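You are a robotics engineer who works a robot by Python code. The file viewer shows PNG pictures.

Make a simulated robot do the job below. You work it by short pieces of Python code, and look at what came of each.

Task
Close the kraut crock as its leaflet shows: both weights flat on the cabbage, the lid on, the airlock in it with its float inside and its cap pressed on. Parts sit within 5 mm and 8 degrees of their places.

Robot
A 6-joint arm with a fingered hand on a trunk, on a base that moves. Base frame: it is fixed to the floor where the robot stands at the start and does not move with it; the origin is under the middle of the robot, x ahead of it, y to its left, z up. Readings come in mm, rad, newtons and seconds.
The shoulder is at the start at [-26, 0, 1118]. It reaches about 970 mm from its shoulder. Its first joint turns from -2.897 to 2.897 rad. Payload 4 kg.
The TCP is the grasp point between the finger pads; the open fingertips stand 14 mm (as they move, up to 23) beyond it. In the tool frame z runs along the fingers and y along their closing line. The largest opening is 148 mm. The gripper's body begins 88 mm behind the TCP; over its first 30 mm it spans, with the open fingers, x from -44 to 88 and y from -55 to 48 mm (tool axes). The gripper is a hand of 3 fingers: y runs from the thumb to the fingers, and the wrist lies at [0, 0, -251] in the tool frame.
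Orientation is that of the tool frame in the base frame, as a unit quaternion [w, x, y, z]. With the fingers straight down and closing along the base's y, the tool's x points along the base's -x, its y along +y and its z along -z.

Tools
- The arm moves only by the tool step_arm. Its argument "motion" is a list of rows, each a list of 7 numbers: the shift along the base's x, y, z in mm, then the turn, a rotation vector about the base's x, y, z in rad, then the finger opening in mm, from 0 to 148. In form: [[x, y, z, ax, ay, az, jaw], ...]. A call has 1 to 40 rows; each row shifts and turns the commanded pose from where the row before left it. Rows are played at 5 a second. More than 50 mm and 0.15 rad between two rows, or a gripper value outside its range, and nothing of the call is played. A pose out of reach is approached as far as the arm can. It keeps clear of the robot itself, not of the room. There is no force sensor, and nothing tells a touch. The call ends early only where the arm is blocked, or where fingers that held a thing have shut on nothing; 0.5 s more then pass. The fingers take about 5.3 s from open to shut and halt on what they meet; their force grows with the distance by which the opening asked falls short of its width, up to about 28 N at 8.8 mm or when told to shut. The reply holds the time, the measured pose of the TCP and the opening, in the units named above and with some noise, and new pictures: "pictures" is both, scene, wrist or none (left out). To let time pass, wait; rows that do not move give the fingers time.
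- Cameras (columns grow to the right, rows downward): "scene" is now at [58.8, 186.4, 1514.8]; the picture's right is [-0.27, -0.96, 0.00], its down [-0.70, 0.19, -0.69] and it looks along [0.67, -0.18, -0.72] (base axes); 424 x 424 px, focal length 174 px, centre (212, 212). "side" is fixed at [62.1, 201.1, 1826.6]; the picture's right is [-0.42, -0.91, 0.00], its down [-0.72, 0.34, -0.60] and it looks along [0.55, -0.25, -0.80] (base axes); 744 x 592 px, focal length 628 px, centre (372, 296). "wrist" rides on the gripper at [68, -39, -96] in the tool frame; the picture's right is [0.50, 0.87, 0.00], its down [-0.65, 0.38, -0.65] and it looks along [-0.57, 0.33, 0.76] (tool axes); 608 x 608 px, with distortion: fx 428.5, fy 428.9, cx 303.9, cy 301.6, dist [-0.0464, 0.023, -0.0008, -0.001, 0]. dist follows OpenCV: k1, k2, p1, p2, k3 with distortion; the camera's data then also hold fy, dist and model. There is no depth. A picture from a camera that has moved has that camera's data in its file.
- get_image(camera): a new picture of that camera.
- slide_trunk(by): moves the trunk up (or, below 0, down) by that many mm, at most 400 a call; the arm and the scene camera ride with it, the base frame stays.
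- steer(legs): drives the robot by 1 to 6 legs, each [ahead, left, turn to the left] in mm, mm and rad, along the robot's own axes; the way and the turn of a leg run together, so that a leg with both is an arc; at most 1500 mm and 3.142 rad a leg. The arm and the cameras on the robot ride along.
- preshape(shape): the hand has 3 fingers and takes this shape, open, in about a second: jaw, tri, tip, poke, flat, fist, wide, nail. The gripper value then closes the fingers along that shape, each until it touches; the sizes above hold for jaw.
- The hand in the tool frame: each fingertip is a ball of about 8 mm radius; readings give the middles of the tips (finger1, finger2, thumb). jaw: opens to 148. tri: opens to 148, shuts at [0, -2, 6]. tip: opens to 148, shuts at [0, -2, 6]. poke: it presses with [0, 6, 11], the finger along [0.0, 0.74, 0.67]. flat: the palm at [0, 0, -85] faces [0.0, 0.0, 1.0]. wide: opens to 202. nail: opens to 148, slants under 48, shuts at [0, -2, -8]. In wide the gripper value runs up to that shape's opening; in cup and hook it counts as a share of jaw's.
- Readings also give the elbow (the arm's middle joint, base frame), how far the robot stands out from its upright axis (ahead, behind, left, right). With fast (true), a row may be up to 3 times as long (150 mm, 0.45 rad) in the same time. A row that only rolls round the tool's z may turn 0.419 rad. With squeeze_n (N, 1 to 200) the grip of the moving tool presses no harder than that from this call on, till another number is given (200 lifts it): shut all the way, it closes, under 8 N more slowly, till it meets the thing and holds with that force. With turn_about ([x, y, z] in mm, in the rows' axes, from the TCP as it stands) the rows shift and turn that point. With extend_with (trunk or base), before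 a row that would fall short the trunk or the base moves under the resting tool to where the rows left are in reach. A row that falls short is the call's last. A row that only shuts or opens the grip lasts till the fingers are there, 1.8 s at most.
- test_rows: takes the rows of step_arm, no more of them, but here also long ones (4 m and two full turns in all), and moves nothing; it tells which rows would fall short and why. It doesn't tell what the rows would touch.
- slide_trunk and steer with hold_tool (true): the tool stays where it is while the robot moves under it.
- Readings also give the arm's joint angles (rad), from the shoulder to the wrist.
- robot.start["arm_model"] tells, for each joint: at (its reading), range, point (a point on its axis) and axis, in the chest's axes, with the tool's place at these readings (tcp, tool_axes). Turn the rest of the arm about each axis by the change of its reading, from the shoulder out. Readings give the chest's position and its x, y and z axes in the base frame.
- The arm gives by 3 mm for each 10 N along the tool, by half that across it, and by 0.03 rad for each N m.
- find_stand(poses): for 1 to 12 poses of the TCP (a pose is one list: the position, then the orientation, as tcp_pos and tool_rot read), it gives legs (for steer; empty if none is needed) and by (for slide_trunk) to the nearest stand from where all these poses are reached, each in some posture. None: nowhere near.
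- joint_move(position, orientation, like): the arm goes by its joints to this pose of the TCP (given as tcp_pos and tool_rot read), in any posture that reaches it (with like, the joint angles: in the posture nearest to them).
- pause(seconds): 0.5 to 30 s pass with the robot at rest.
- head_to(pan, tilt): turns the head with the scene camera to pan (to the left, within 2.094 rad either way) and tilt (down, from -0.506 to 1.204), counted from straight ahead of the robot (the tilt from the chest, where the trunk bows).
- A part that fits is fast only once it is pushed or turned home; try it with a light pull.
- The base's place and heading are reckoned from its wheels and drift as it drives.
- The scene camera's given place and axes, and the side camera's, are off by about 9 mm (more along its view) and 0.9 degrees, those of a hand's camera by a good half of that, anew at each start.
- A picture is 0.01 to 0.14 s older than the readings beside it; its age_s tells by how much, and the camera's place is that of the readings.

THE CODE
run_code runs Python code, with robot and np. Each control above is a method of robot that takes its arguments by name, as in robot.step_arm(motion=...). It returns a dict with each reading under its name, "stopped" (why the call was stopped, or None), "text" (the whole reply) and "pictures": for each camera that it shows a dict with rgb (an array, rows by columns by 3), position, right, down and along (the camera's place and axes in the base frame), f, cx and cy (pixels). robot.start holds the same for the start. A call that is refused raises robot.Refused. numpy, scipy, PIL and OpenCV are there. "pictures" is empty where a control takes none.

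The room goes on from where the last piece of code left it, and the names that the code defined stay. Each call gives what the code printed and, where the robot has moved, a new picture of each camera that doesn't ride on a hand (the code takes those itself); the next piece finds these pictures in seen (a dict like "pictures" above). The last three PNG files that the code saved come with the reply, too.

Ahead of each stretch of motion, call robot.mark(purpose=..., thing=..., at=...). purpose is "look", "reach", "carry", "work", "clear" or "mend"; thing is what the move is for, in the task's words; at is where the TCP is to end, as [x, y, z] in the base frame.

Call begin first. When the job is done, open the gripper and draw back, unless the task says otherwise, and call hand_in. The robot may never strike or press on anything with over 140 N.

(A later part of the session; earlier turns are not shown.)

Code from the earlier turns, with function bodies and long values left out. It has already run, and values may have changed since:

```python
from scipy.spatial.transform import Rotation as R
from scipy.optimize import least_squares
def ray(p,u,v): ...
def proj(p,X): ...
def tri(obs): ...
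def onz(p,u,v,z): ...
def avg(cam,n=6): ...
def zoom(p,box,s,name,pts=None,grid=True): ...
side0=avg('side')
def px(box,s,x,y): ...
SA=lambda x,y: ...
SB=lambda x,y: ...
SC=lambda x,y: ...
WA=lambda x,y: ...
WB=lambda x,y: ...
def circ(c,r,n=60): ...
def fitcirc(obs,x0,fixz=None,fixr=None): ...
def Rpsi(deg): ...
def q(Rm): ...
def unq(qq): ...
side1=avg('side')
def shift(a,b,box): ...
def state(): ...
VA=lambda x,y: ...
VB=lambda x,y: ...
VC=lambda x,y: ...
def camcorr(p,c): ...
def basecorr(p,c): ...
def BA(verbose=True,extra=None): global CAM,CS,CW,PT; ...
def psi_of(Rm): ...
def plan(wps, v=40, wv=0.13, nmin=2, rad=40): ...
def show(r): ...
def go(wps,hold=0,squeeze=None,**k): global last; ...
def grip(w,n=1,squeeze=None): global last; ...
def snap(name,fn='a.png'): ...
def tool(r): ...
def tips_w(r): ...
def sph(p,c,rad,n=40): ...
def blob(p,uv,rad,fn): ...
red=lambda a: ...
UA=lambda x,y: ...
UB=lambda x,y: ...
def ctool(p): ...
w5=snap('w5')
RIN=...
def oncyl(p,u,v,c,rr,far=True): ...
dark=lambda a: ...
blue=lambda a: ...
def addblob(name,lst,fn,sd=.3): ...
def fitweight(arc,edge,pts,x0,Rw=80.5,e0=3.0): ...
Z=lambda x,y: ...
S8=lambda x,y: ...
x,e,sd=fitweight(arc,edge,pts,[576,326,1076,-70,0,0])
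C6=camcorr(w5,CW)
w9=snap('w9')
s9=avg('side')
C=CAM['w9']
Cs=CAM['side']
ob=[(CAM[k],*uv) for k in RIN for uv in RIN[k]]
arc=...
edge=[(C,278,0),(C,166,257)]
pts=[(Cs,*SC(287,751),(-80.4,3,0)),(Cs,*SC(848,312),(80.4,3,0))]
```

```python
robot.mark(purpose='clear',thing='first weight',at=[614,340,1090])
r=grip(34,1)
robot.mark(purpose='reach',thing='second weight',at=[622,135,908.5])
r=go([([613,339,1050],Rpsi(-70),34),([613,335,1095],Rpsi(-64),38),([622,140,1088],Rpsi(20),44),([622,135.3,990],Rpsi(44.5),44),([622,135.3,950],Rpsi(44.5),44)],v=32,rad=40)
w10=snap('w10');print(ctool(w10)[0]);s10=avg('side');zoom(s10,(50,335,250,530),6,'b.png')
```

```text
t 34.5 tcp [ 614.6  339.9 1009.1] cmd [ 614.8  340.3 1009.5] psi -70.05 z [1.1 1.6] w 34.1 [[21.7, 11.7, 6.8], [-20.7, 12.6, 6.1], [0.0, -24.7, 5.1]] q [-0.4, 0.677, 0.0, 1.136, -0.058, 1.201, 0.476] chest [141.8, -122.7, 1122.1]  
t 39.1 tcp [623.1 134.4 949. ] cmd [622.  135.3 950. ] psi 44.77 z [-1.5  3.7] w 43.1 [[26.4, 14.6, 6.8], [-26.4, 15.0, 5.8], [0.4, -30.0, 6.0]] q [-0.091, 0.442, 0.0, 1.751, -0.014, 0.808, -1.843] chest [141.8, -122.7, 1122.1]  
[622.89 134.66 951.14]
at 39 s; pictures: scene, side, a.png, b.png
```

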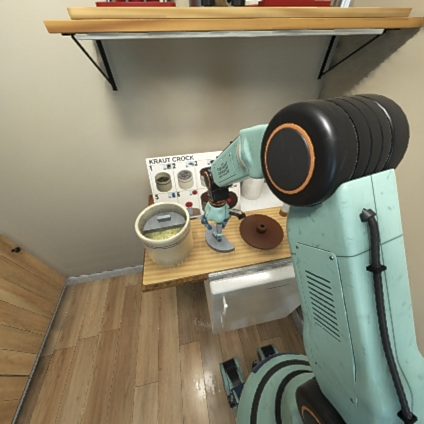

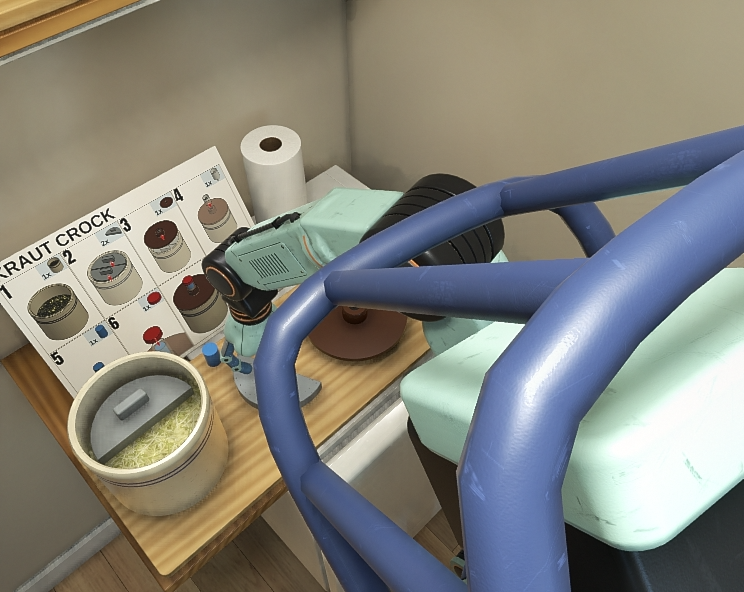

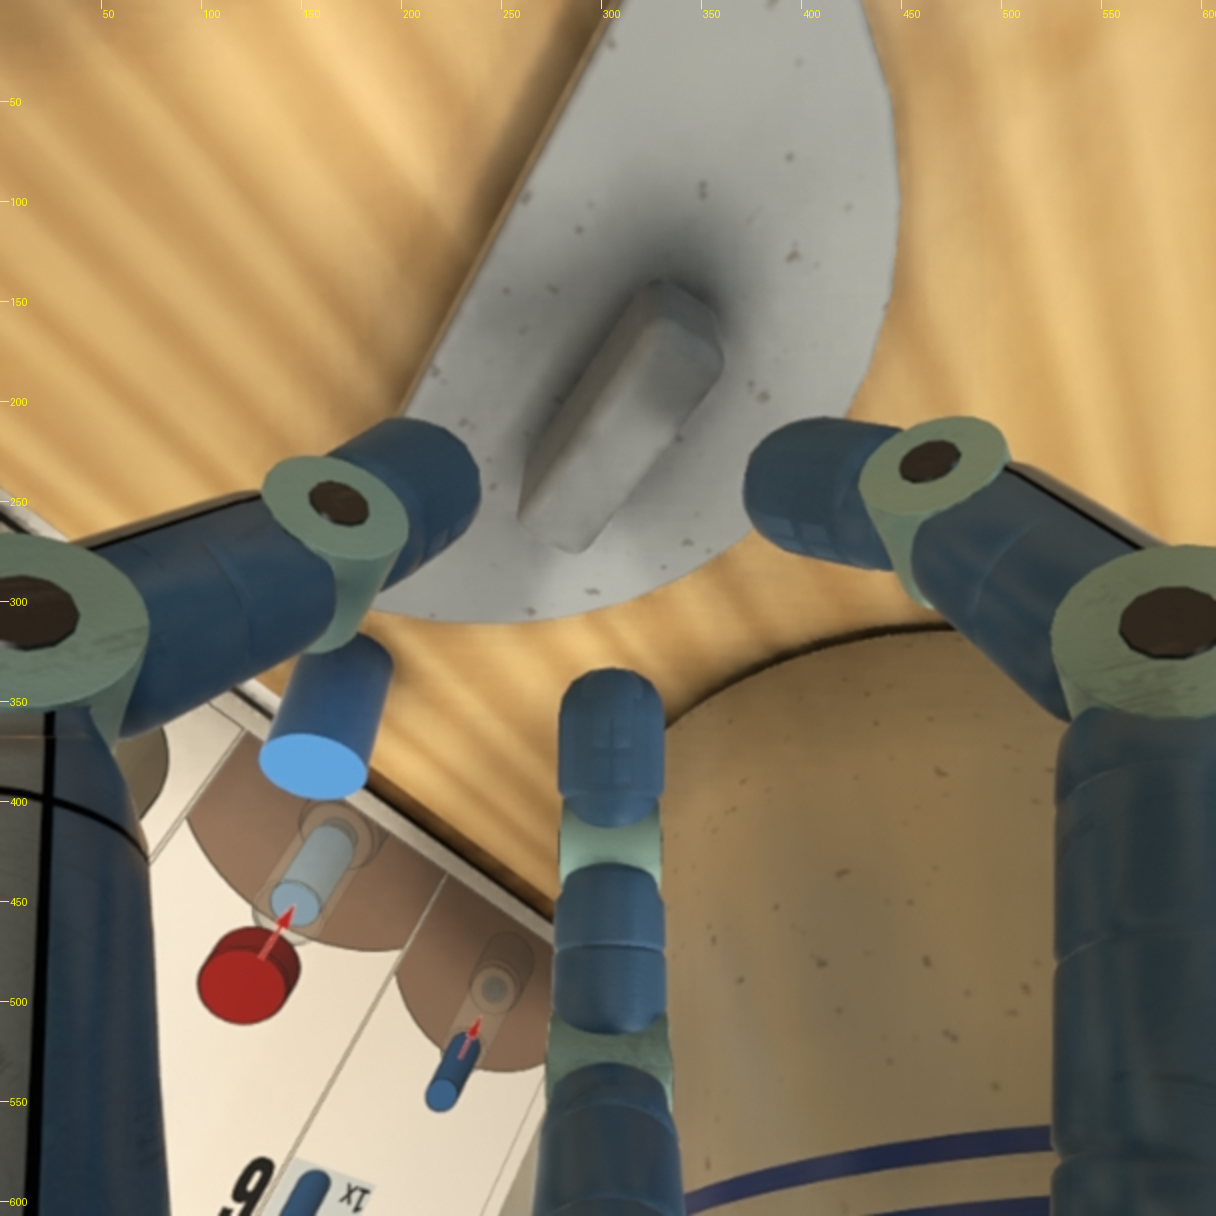

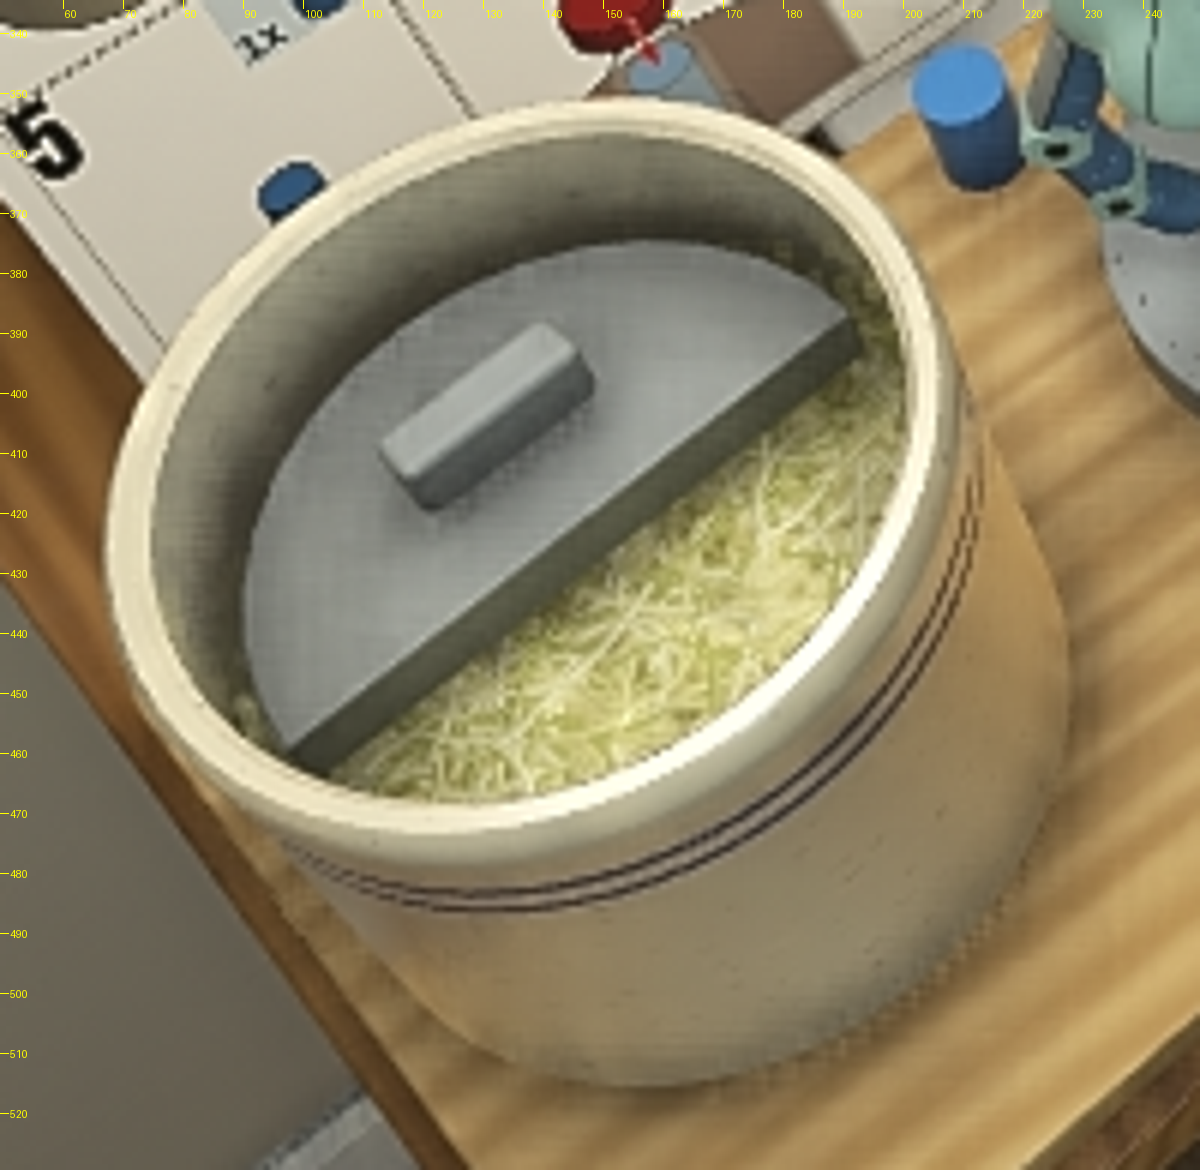

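```python
C=camcorr(w10,CW);print(proj(C,PT['float']),proj(C,PT['A_h']))
addblob('float',[('w10',(156,383),34)],lambda a:np.minimum(a[...,2]-a[...,0],(a[...,1]-70)*1.2))
s=BA();C=CAM['w10']
arc=[(C,u,v) for u,v in [(430,0),(445,53),(449,100),(443,152),(424,206),(375,266),(335,290),(290,306),(245,311.5),(195,306)]]
edge=[(C,313,0),(C,258,103),(C,202,207)]
print(fitweight(arc,edge,[],[650,106,892,44,0,0]))
print(fitcirc(arc,[650,106,892,80],fixz=892),[onz(*o,892) for o in edge])
hc=np.array([onz(C,u,v,912.6) for u,v in [(257,261),(289,279),(363,182),(329,161)]]);print(hc,hc.mean(0))
print(shift(side0,s10,(296,372,328,404)))
zoom(s10,(180,320,340,430),7,'a.png');zoom(side1,(180,320,340,430),7,'b.png')
```

```text
[[153.78 379.1 ]] [[299.5  210.51]]
float w10 [157.39 380.13]
cw [ -1.9   -1.74   0.06 -10.64   1.63 -10.55] [0.93 2.28 2.6  1.56 1.78 1.64]
cs [ 0.14 -4.   -6.6   5.96 -1.69  4.94] cb [ 1.04  2.05 -7.06] rms 0.49250453985382087 max 2.489909980601063
A_far [705.39 164.84 891.7 ] [0.74 1.   3.44]
A_h [624.16 131.06 912.2 ] [0.69 1.   3.44]
A_near [590.35  51.49 891.62] [0.68 0.95 3.43]
B_far [ 807.8  -280.93  891.66] [1.06 0.79 3.44]
B_h [ 721.87 -265.92  912.2 ] [0.95 0.75 3.44]
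B_near [ 650.97 -315.26  891.6 ] [1.01 0.77 3.45]
airtop [ 825.9  -178.43  952.01] [1.16 0.8  3.56]
cap [ 855.26 -249.41  881.34] [1.34 0.79 3.62]
cap1x [822.4  265.1  968.17] [0.57 0.65 3.44]
dot [845.25  96.99 916.29] [0.41 0.72 3.44]
float [722.35 207.82 908.58] [0.68 0.98 3.5 ]
fr [1117.72 -170.04  853.86] [4.55 1.72 4.45]
hole [695.28 -57.62 915.04] [0.84 0.86 3.49]
lc [833.32  39.92 867.08] [0.91 1.51 3.54]
ld [802.11 135.33 867.74] [0.78 1.8  3.56]
lid1x [ 916.68  188.58 1083.33] [0.74 0.75 3.43]
towel [ 980.08  -23.05 1085.57] [1.18 0.94 3.5 ]
(array([648.42, 108.89, 893.  ,  42.9 ,  -0.4 ,  -0.16]), np.float64(0.4365224440865825), array([0.65, 0.46, 2.33, 0.4 , 1.37, 1.64]))
(array([649.06, 108.83, 892.  ,  81.23]), np.float64(0.19815705702912512)) [array([605.98,  73.57, 892.  ]), array([631.31,  97.31, 892.  ]), array([665.99, 129.37, 892.  ])]
[[646.65 146.56 912.6 ]
 [637.24 158.11 912.6 ]
 [601.91 124.69 912.6 ]
 [611.27 114.73 912.6 ]] [624.27 136.02 912.6 ]
[-0.23  0.9 ]
at 39 s; pictures: a.png, b.png
```

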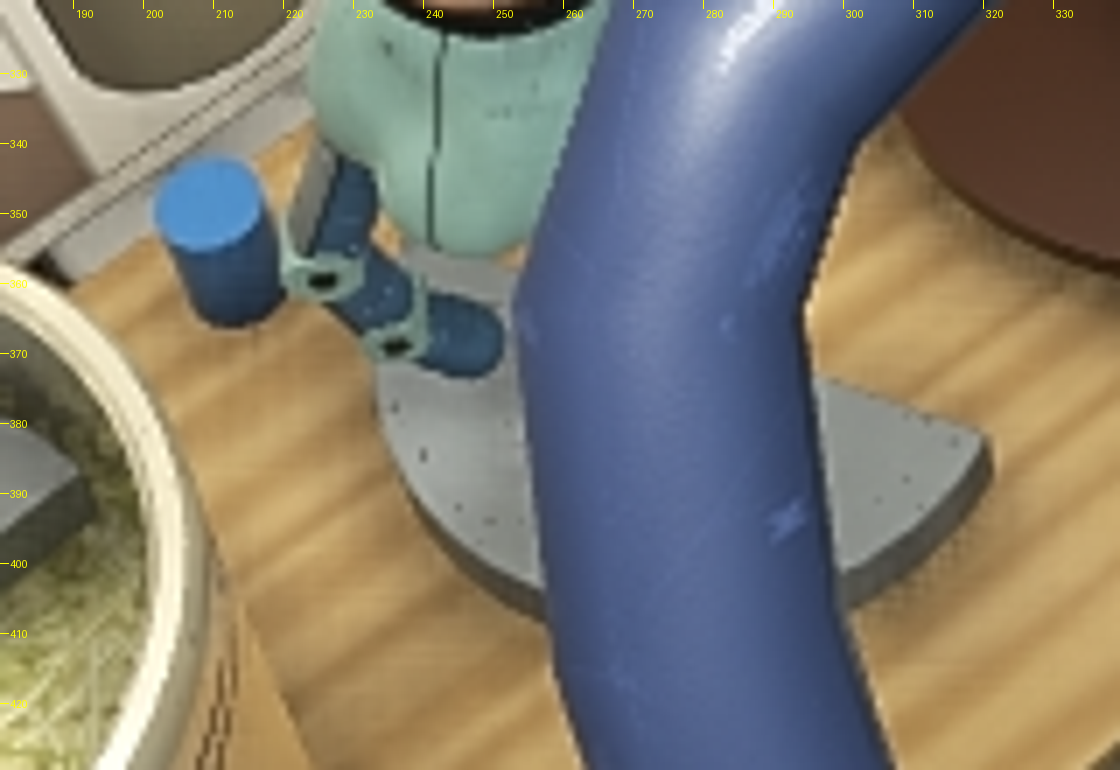

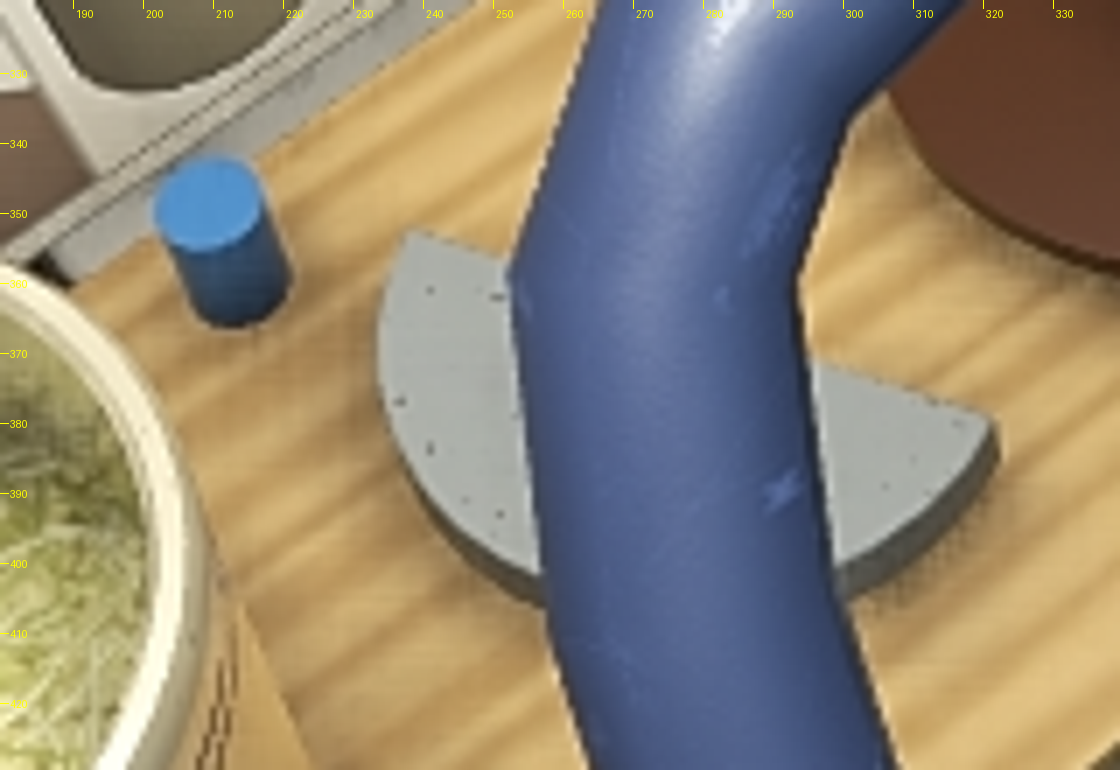

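```python
robot.mark(purpose='reach',thing='second weight',at=[620.5,139.5,908])
r=go([([620.3,139.6,930],Rpsi(42.8),44),([620.3,139.6,907.7],Rpsi(42.8),44)],v=14,rad=8)
w11=snap('w11');print(ctool(w11)[0])
```

```text
t 40.8 tcp [622.2 139.2 906.6] cmd [620.3 139.6 907.7] psi 42.82 z [-0.7  1.9] w 43.1 [[26.4, 14.6, 6.8], [-26.4, 15.0, 5.8], [0.4, -30.0, 6.0]] q [-0.099, 0.518, 0.0, 1.761, -0.017, 0.721, -1.801] chest [141.7, -122.7, 1122.1]  
[622.64 139.09 906.5 ]
at 41 s; pictures: scene, side, a.png
```

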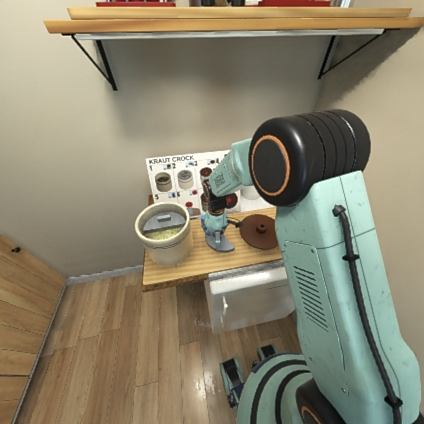

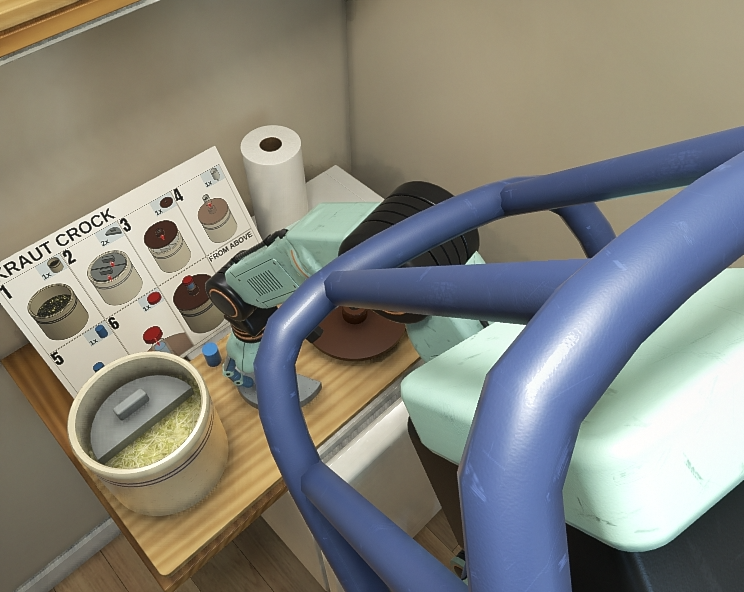

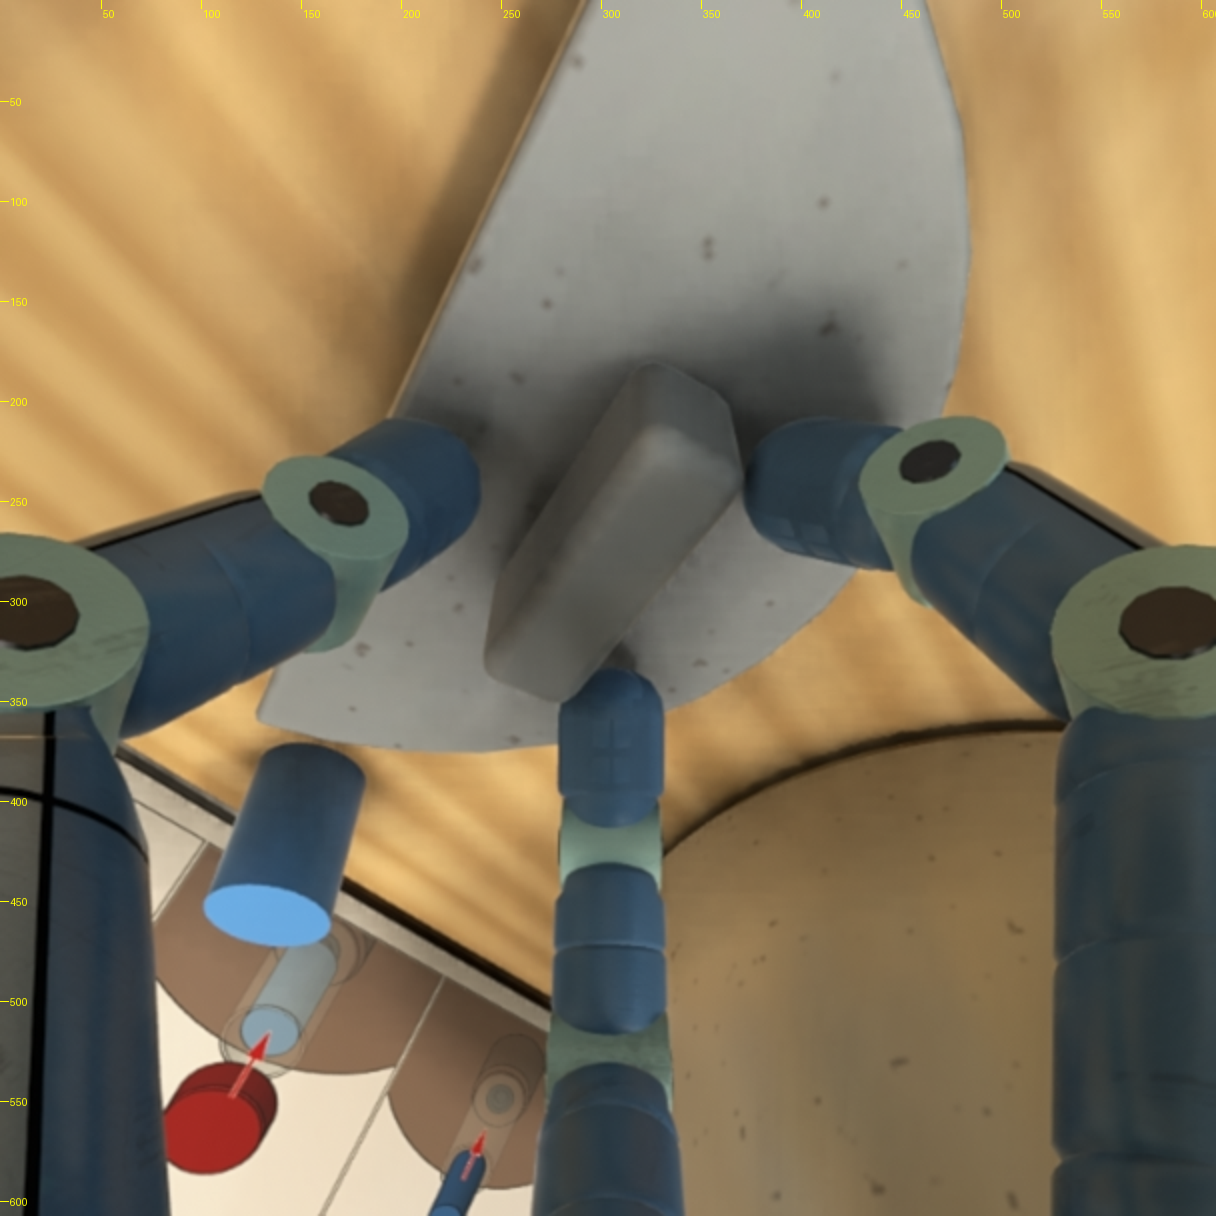

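```python
r=grip(14,1,squeeze=18)
w12=snap('w12','c.png');print(ctool(w12)[0])
if 16.5<r['width']<21:
    robot.mark(purpose='carry',thing='second weight',at=[537,311,1013])
    r=go([([622,137,1000],Rpsi(46),14),([618,150,1108],Rpsi(62),14),([537.2,310.6,1110],Rpsi(110),14),([537.2,310.6,1092],Rpsi(110),14)],v=26,rad=40)
    w13=snap('w13');print(ctool(w13)[0]);s13=avg('side');zoom(s13,(30,300,290,560),4.5,'b.png')
```

```text
t 41.9 tcp [621.7 139.2 906.4] cmd [620.3 139.6 907.7] psi 42.82 z [1.1 2.6] w 25.3 [[6.5, 7.8, 0.6], [-7.0, 8.1, 1.0], [0.5, -17.8, 4.1]] q [-0.099, 0.518, 0.0, 1.763, -0.019, 0.719, -1.799] chest [141.8, -122.6, 1122.1]  
[622.33 139.19 907.04]
at 42 s; pictures: scene, side, c.png
```

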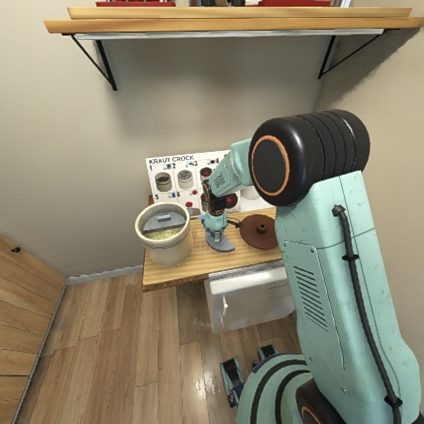

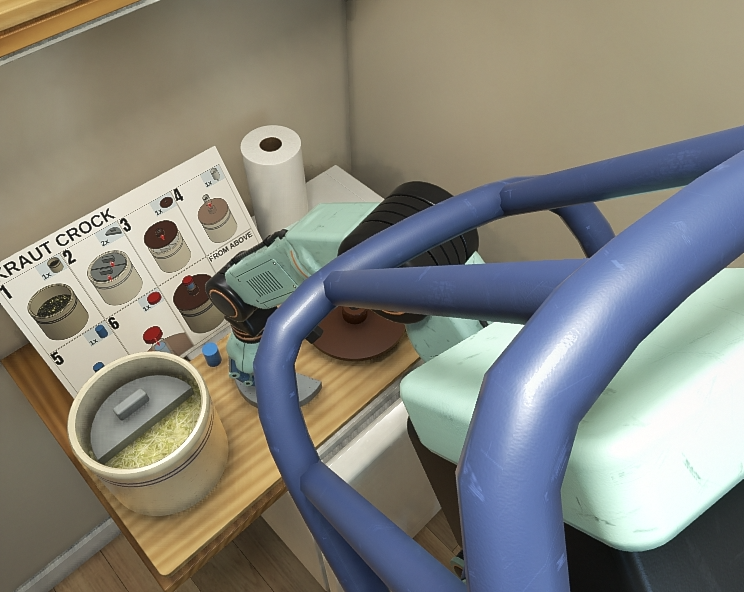

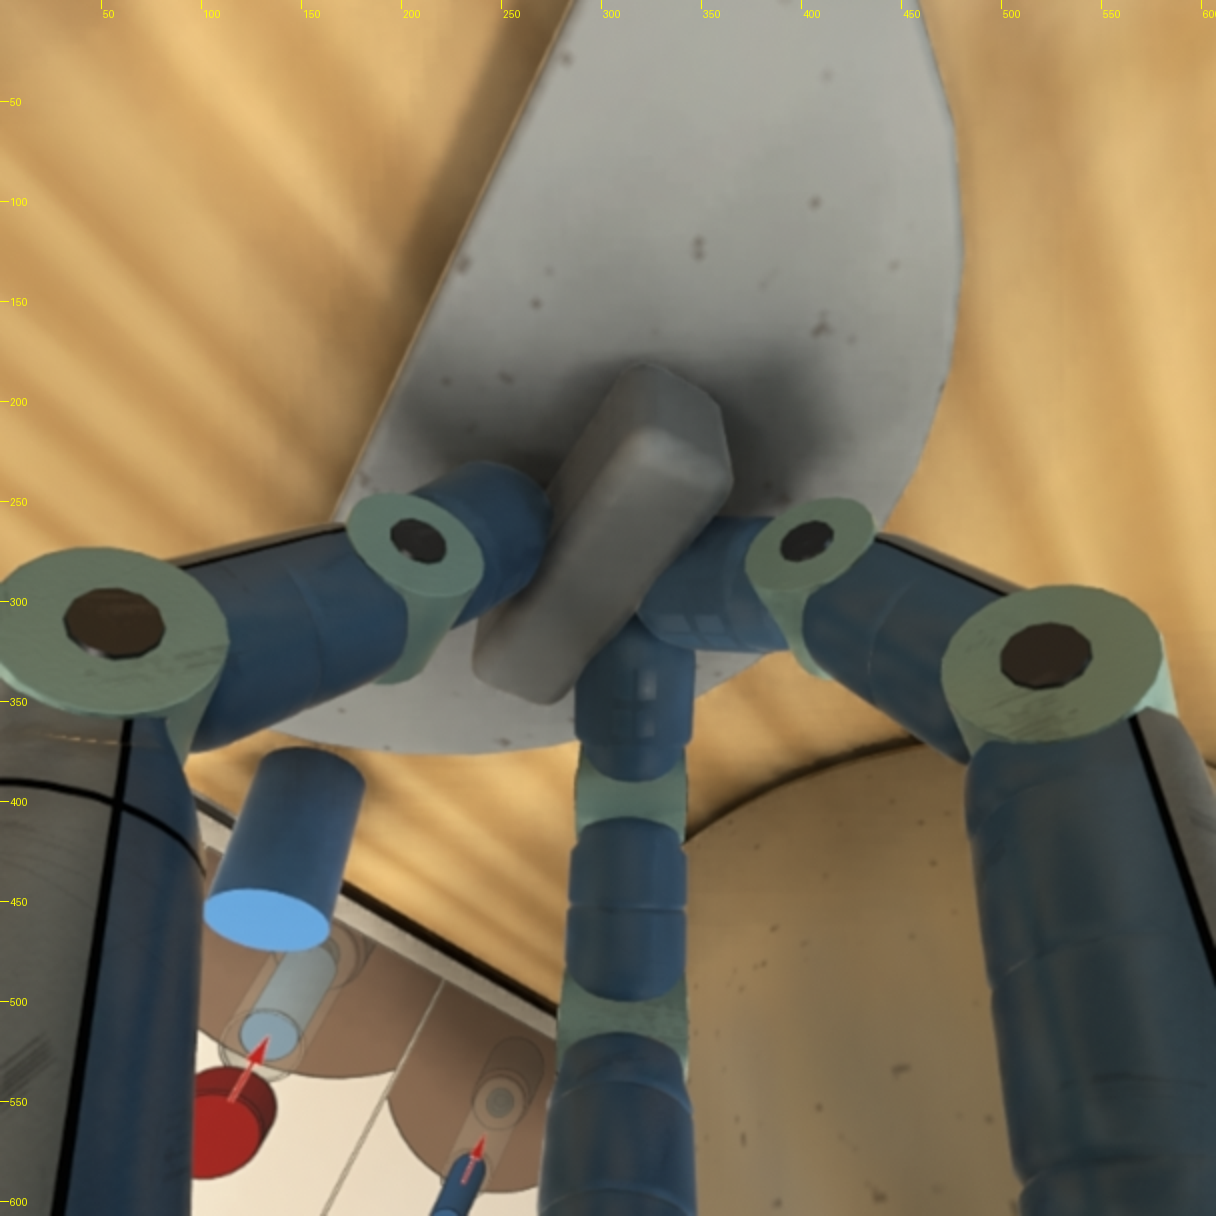

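```python
robot.mark(purpose='carry',thing='second weight',at=[537,311,1013])
r=go([([621,138.5,945],Rpsi(43.5),14)],v=14)
w13=snap('w13');print(ctool(w13)[0])
```

```text
t 43.3 tcp [621.5 138.  943.5] cmd [621.  138.5 945. ] psi 43.18 z [-1.5  3.7] w 21.7 [[5.5, 7.6, 1.3], [-7.0, 8.1, 1.0], [0.2, -19.2, 4.9]] q [-0.098, 0.454, 0.0, 1.745, -0.014, 0.803, -1.813] chest [142.0, -122.6, 1122.1]  
[621.87 138.41 944.96]
at 43 s; pictures: scene, side, a.png
```

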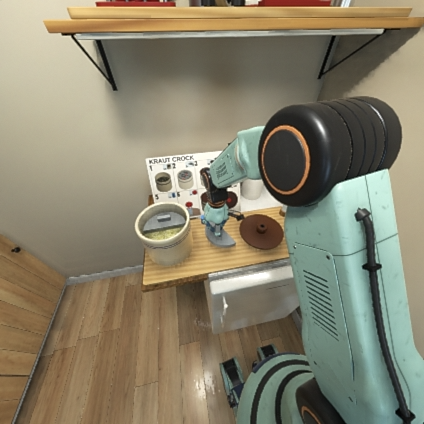

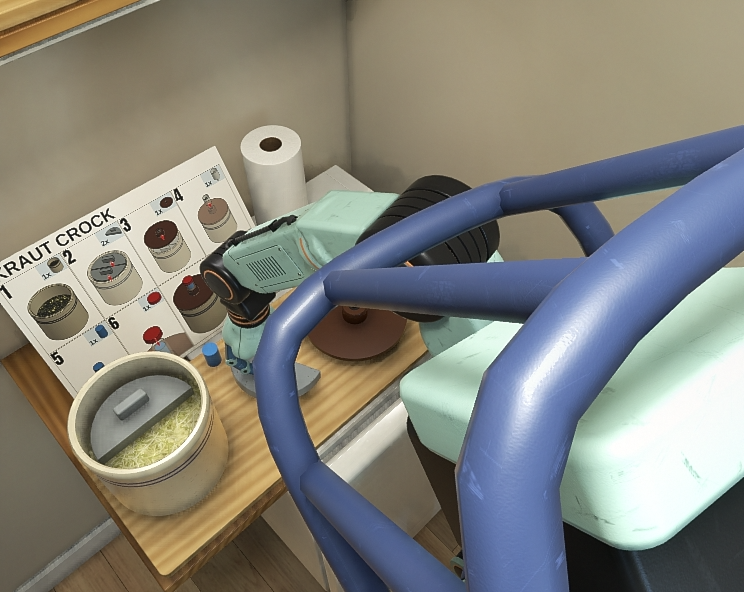

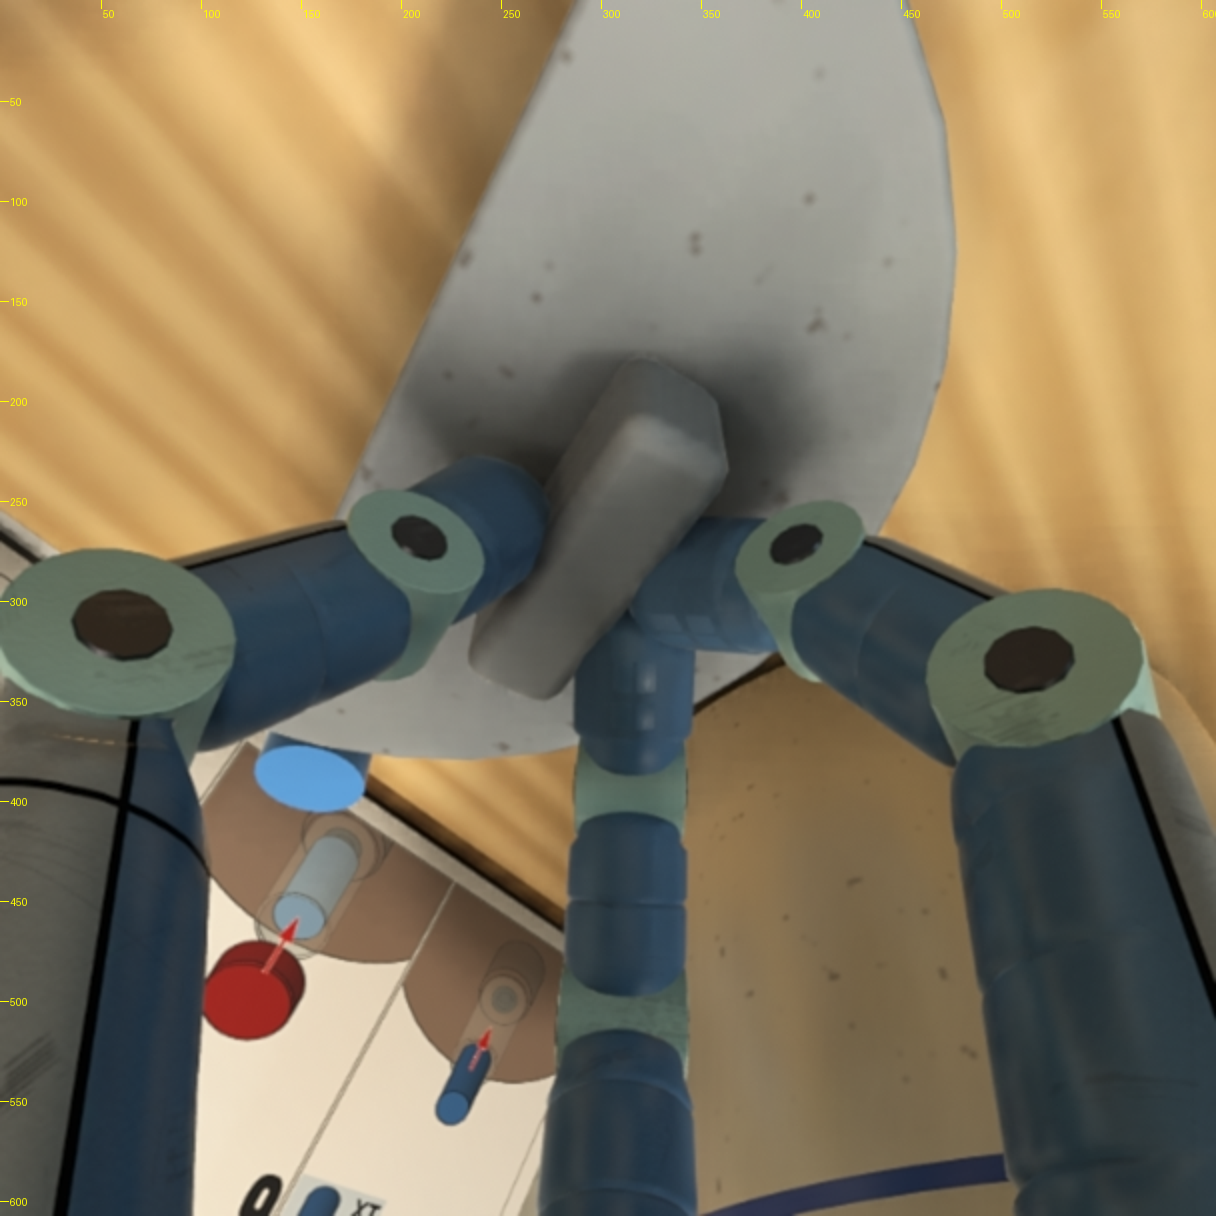

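```python
r=go([([620,145,1108],Rpsi(60),14),([537.2,310.6,1110],Rpsi(111),14),([537.2,310.6,1092],Rpsi(111),14)],v=26,rad=40)
w14=snap('w14');print(ctool(w14)[0]);s14=avg('side');zoom(s14,(30,300,290,560),4.5,'b.png')
```

```text
t 47.1 tcp [ 538.5  311.  1090.9] cmd [ 537.2  310.6 1092. ] psi 110.78 z [-5.1 -3.8] w 22.1 [[5.5, 7.6, 1.3], [-5.5, 8.3, 0.8], [0.2, -19.2, 4.9]] q [-0.473, 0.403, 0.0, 1.384, -0.066, 1.234, -2.608] chest [141.9, -122.5, 1122.1]  
[ 537.97  310.08 1092.34]
at 47 s; pictures: scene, side, a.png, b.png
```

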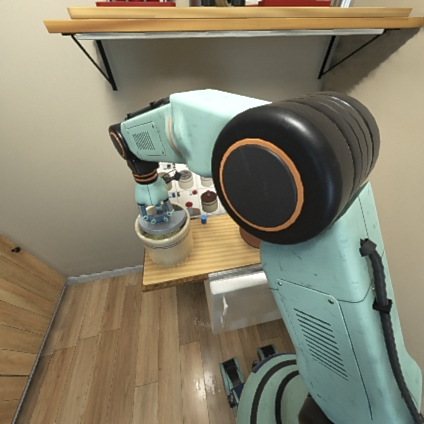

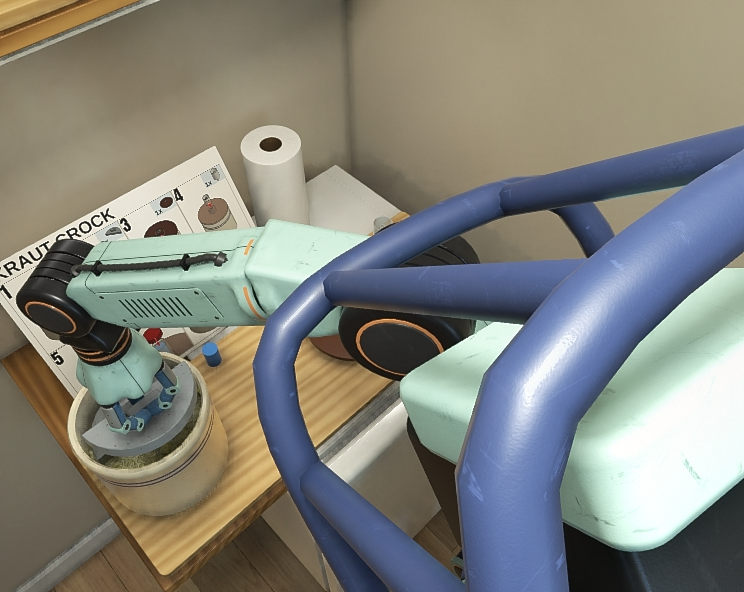

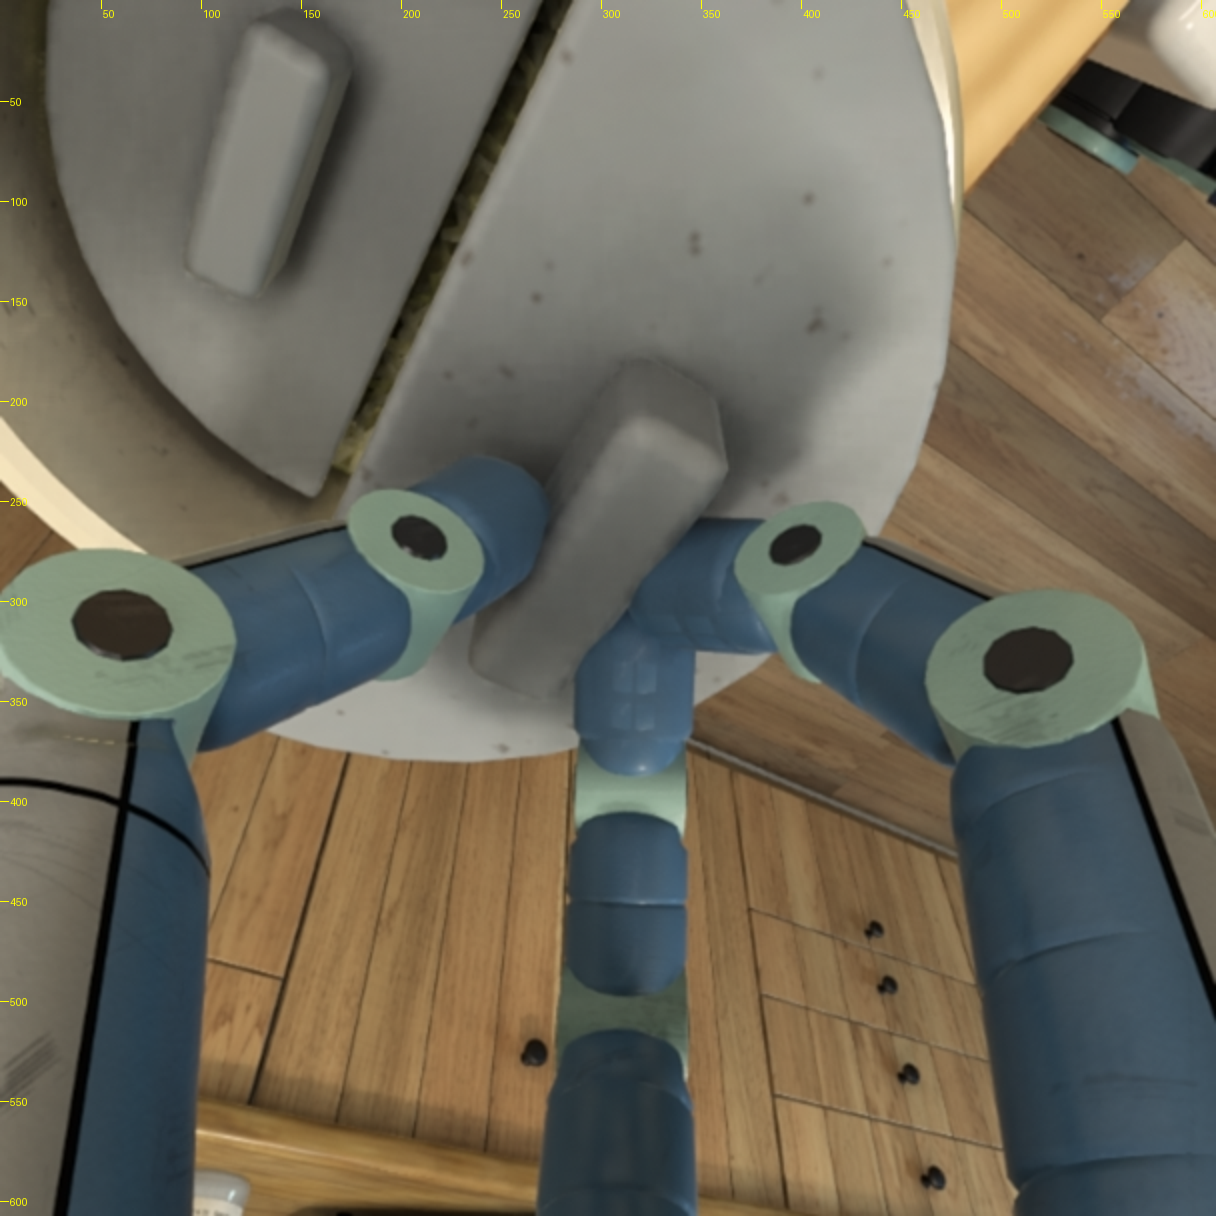

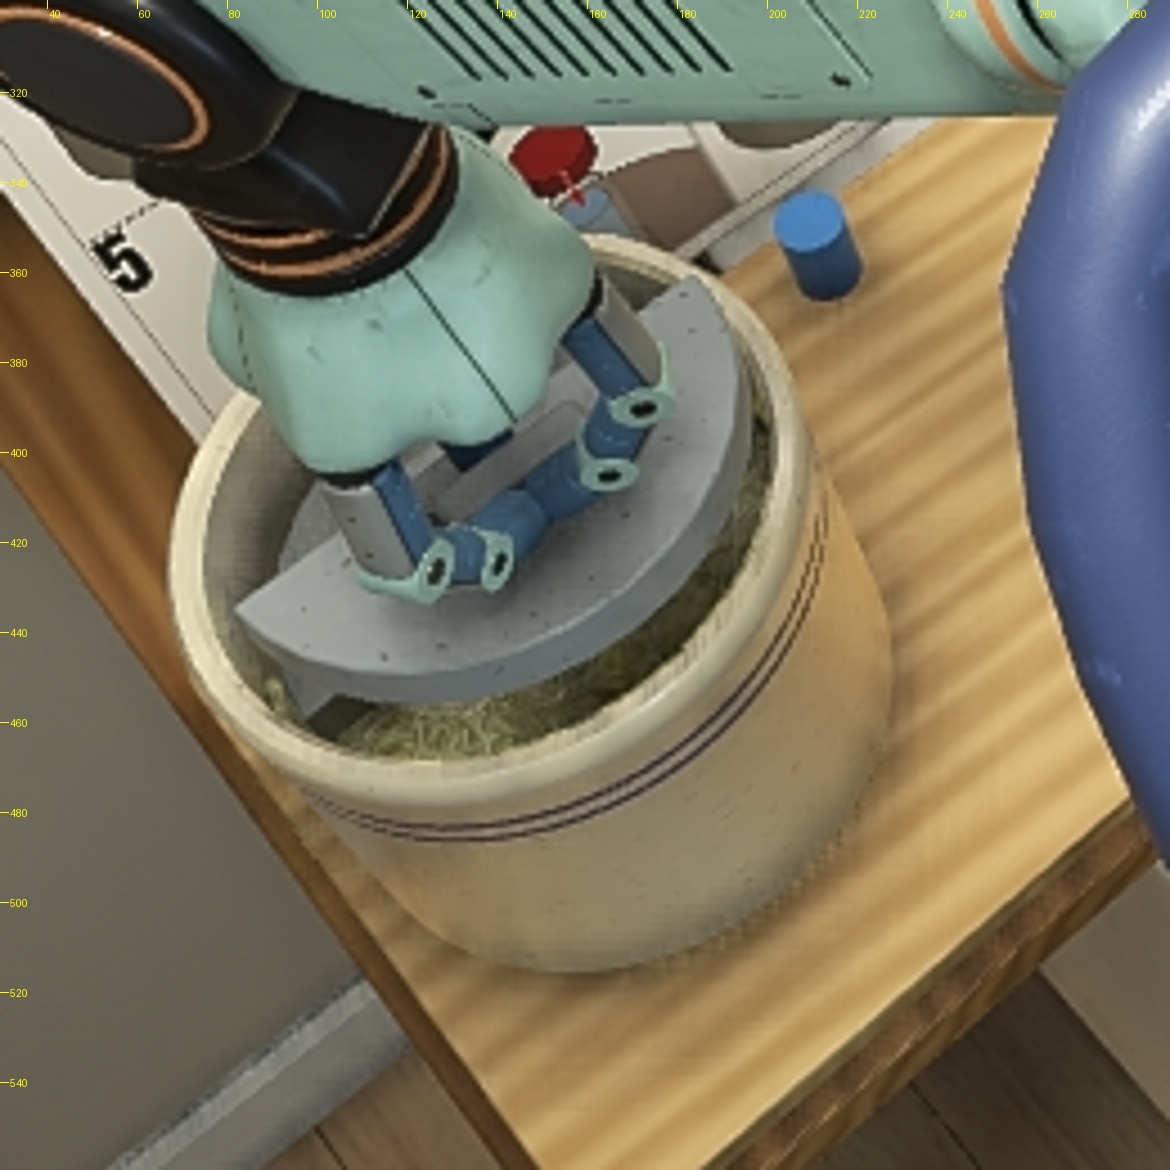

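```python
C=camcorr(w14,CW);Cs=CAM['side'];S14=lambda x,y:px((30,300),4.5,x,y)
arc=[(C,u,v) for u,v in [(451,0),(471,62),(478,125),(469,195),(441,266),(140,367),(190,378),(240,380.5),(283,375),(350,352),(380,332)]]
edge=[(C,286,0),(C,228,128),(C,169,256)]
print('A wrist only',fitweight(arc,edge,[],[576,326,1076,110,0,0]))
arc+=[(Cs,*S14(*q_)) for q_ in [(310,660),(420,675),(540,641),(660,555),(735,420)]]
pts=[(Cs,*S14(235,609),(80.4,3,0)),(Cs,*S14(696,275),(-80.4,3,0))]
print('A',fitweight(arc,edge,pts,[576,326,1076,110,0,0]))
arc=[(C,u,v) for u,v in [(24,5),(24,60),(35,112),(58,160),(90,201),(125,231)]];edge=[(C,265,2),(C,215,115),(C,166,232)]
print('B wrist',fitweight(arc,edge,[(C,158,249,(-80.4,3,0))],[576,326,997,-70,0,0]),fitcirc(arc+[(C,158,249)],[576,326,997,80],fixz=997.3,fixr=80.7))
arc+=[(Cs,*SC(*q_)) for q_ in [(245,610),(270,480),(360,360),(490,272),(650,240),(780,268)]]
pts=[(Cs,*SC(287,751),(-80.4,3,0)),(Cs,*SC(848,312),(80.4,3,0)),(C,158,249,(-80.4,3,0))]
print('B',fitweight(arc,edge,pts,[576,326,997,-70,0,0]))
print([np.linalg.norm(onz(C,u,v,1039)[:2]-[575.7,326]) for u,v in [(0,209),(35,246),(72,275)]])
ob=[(CAM[k],*uv) for k in RIN for uv in RIN[k]]+[(C,u,v) for u,v in [(0,209),(35,246),(72,275)]]
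print(fitcirc(ob,[560,320,1040,86]),fitcirc(ob[-19:],[560,320,1040,86]))
```

```text
A wrist only (array([ 577.22,  324.01, 1074.27,  111.32,    3.47,   -1.78]), np.float64(0.4044480957371207), array([0.26, 0.5 , 1.25, 0.32, 0.82, 0.97]))
A (array([ 577.28,  323.27, 1072.67,  111.52,    4.23,   -3.18]), np.float64(0.7790122301311247), array([0.21, 0.3 , 0.76, 0.29, 0.56, 0.58]))
B wrist (array([575.14, 326.05, 993.82, -68.71,   1.54,   4.49]), np.float64(0.2680963220050072), array([ 3.64,  9.17,  5.73,  0.34,  3.97, 13.22])) (array([573.78, 327.87, 997.3 ,  80.7 ]), np.float64(0.18759764634912848))
B (array([574.96, 326.14, 997.55, -68.66,  -0.14,   1.72]), np.float64(0.5221098499016619), array([0.39, 0.74, 1.15, 0.27, 0.87, 1.03]))
[np.float64(87.63578931135868), np.float64(87.61646610586337), np.float64(87.47324972130569)]
(array([ 574.96,  326.41, 1038.87,   85.81]), np.float64(1.0623151501244712)) (array([ 572.25,  327.9 , 1040.99,   84.22]), np.float64(0.7045733523121017))
at 47 s; pictures: none, as the robot has not moved
```

```python
r=go([([533.9,313.7,1078],Rpsi(110.9),14),([533.7,313.6,1012],Rpsi(110.9),14)],v=12,rad=5)
w15=snap('w15');print(ctool(w15)[0]);s15=avg('side');zoom(s15,(50,335,250,530),6,'b.png')
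```

```text
t 49.1 tcp [ 535.9  313.3 1013.3] cmd [ 533.7  313.6 1012. ] psi 110.78 z [-3.9 -2.2] w 21.9 [[5.5, 7.6, 1.3], [-5.5, 8.3, 0.8], [0.2, -19.2, 4.9]] q [-0.473, 0.476, 0.0, 1.503, -0.073, 1.045, -2.594] chest [141.8, -122.6, 1122.2]  
[ 536.23  312.56 1013.06]
at 49 s; pictures: scene, side, a.png, b.png
```

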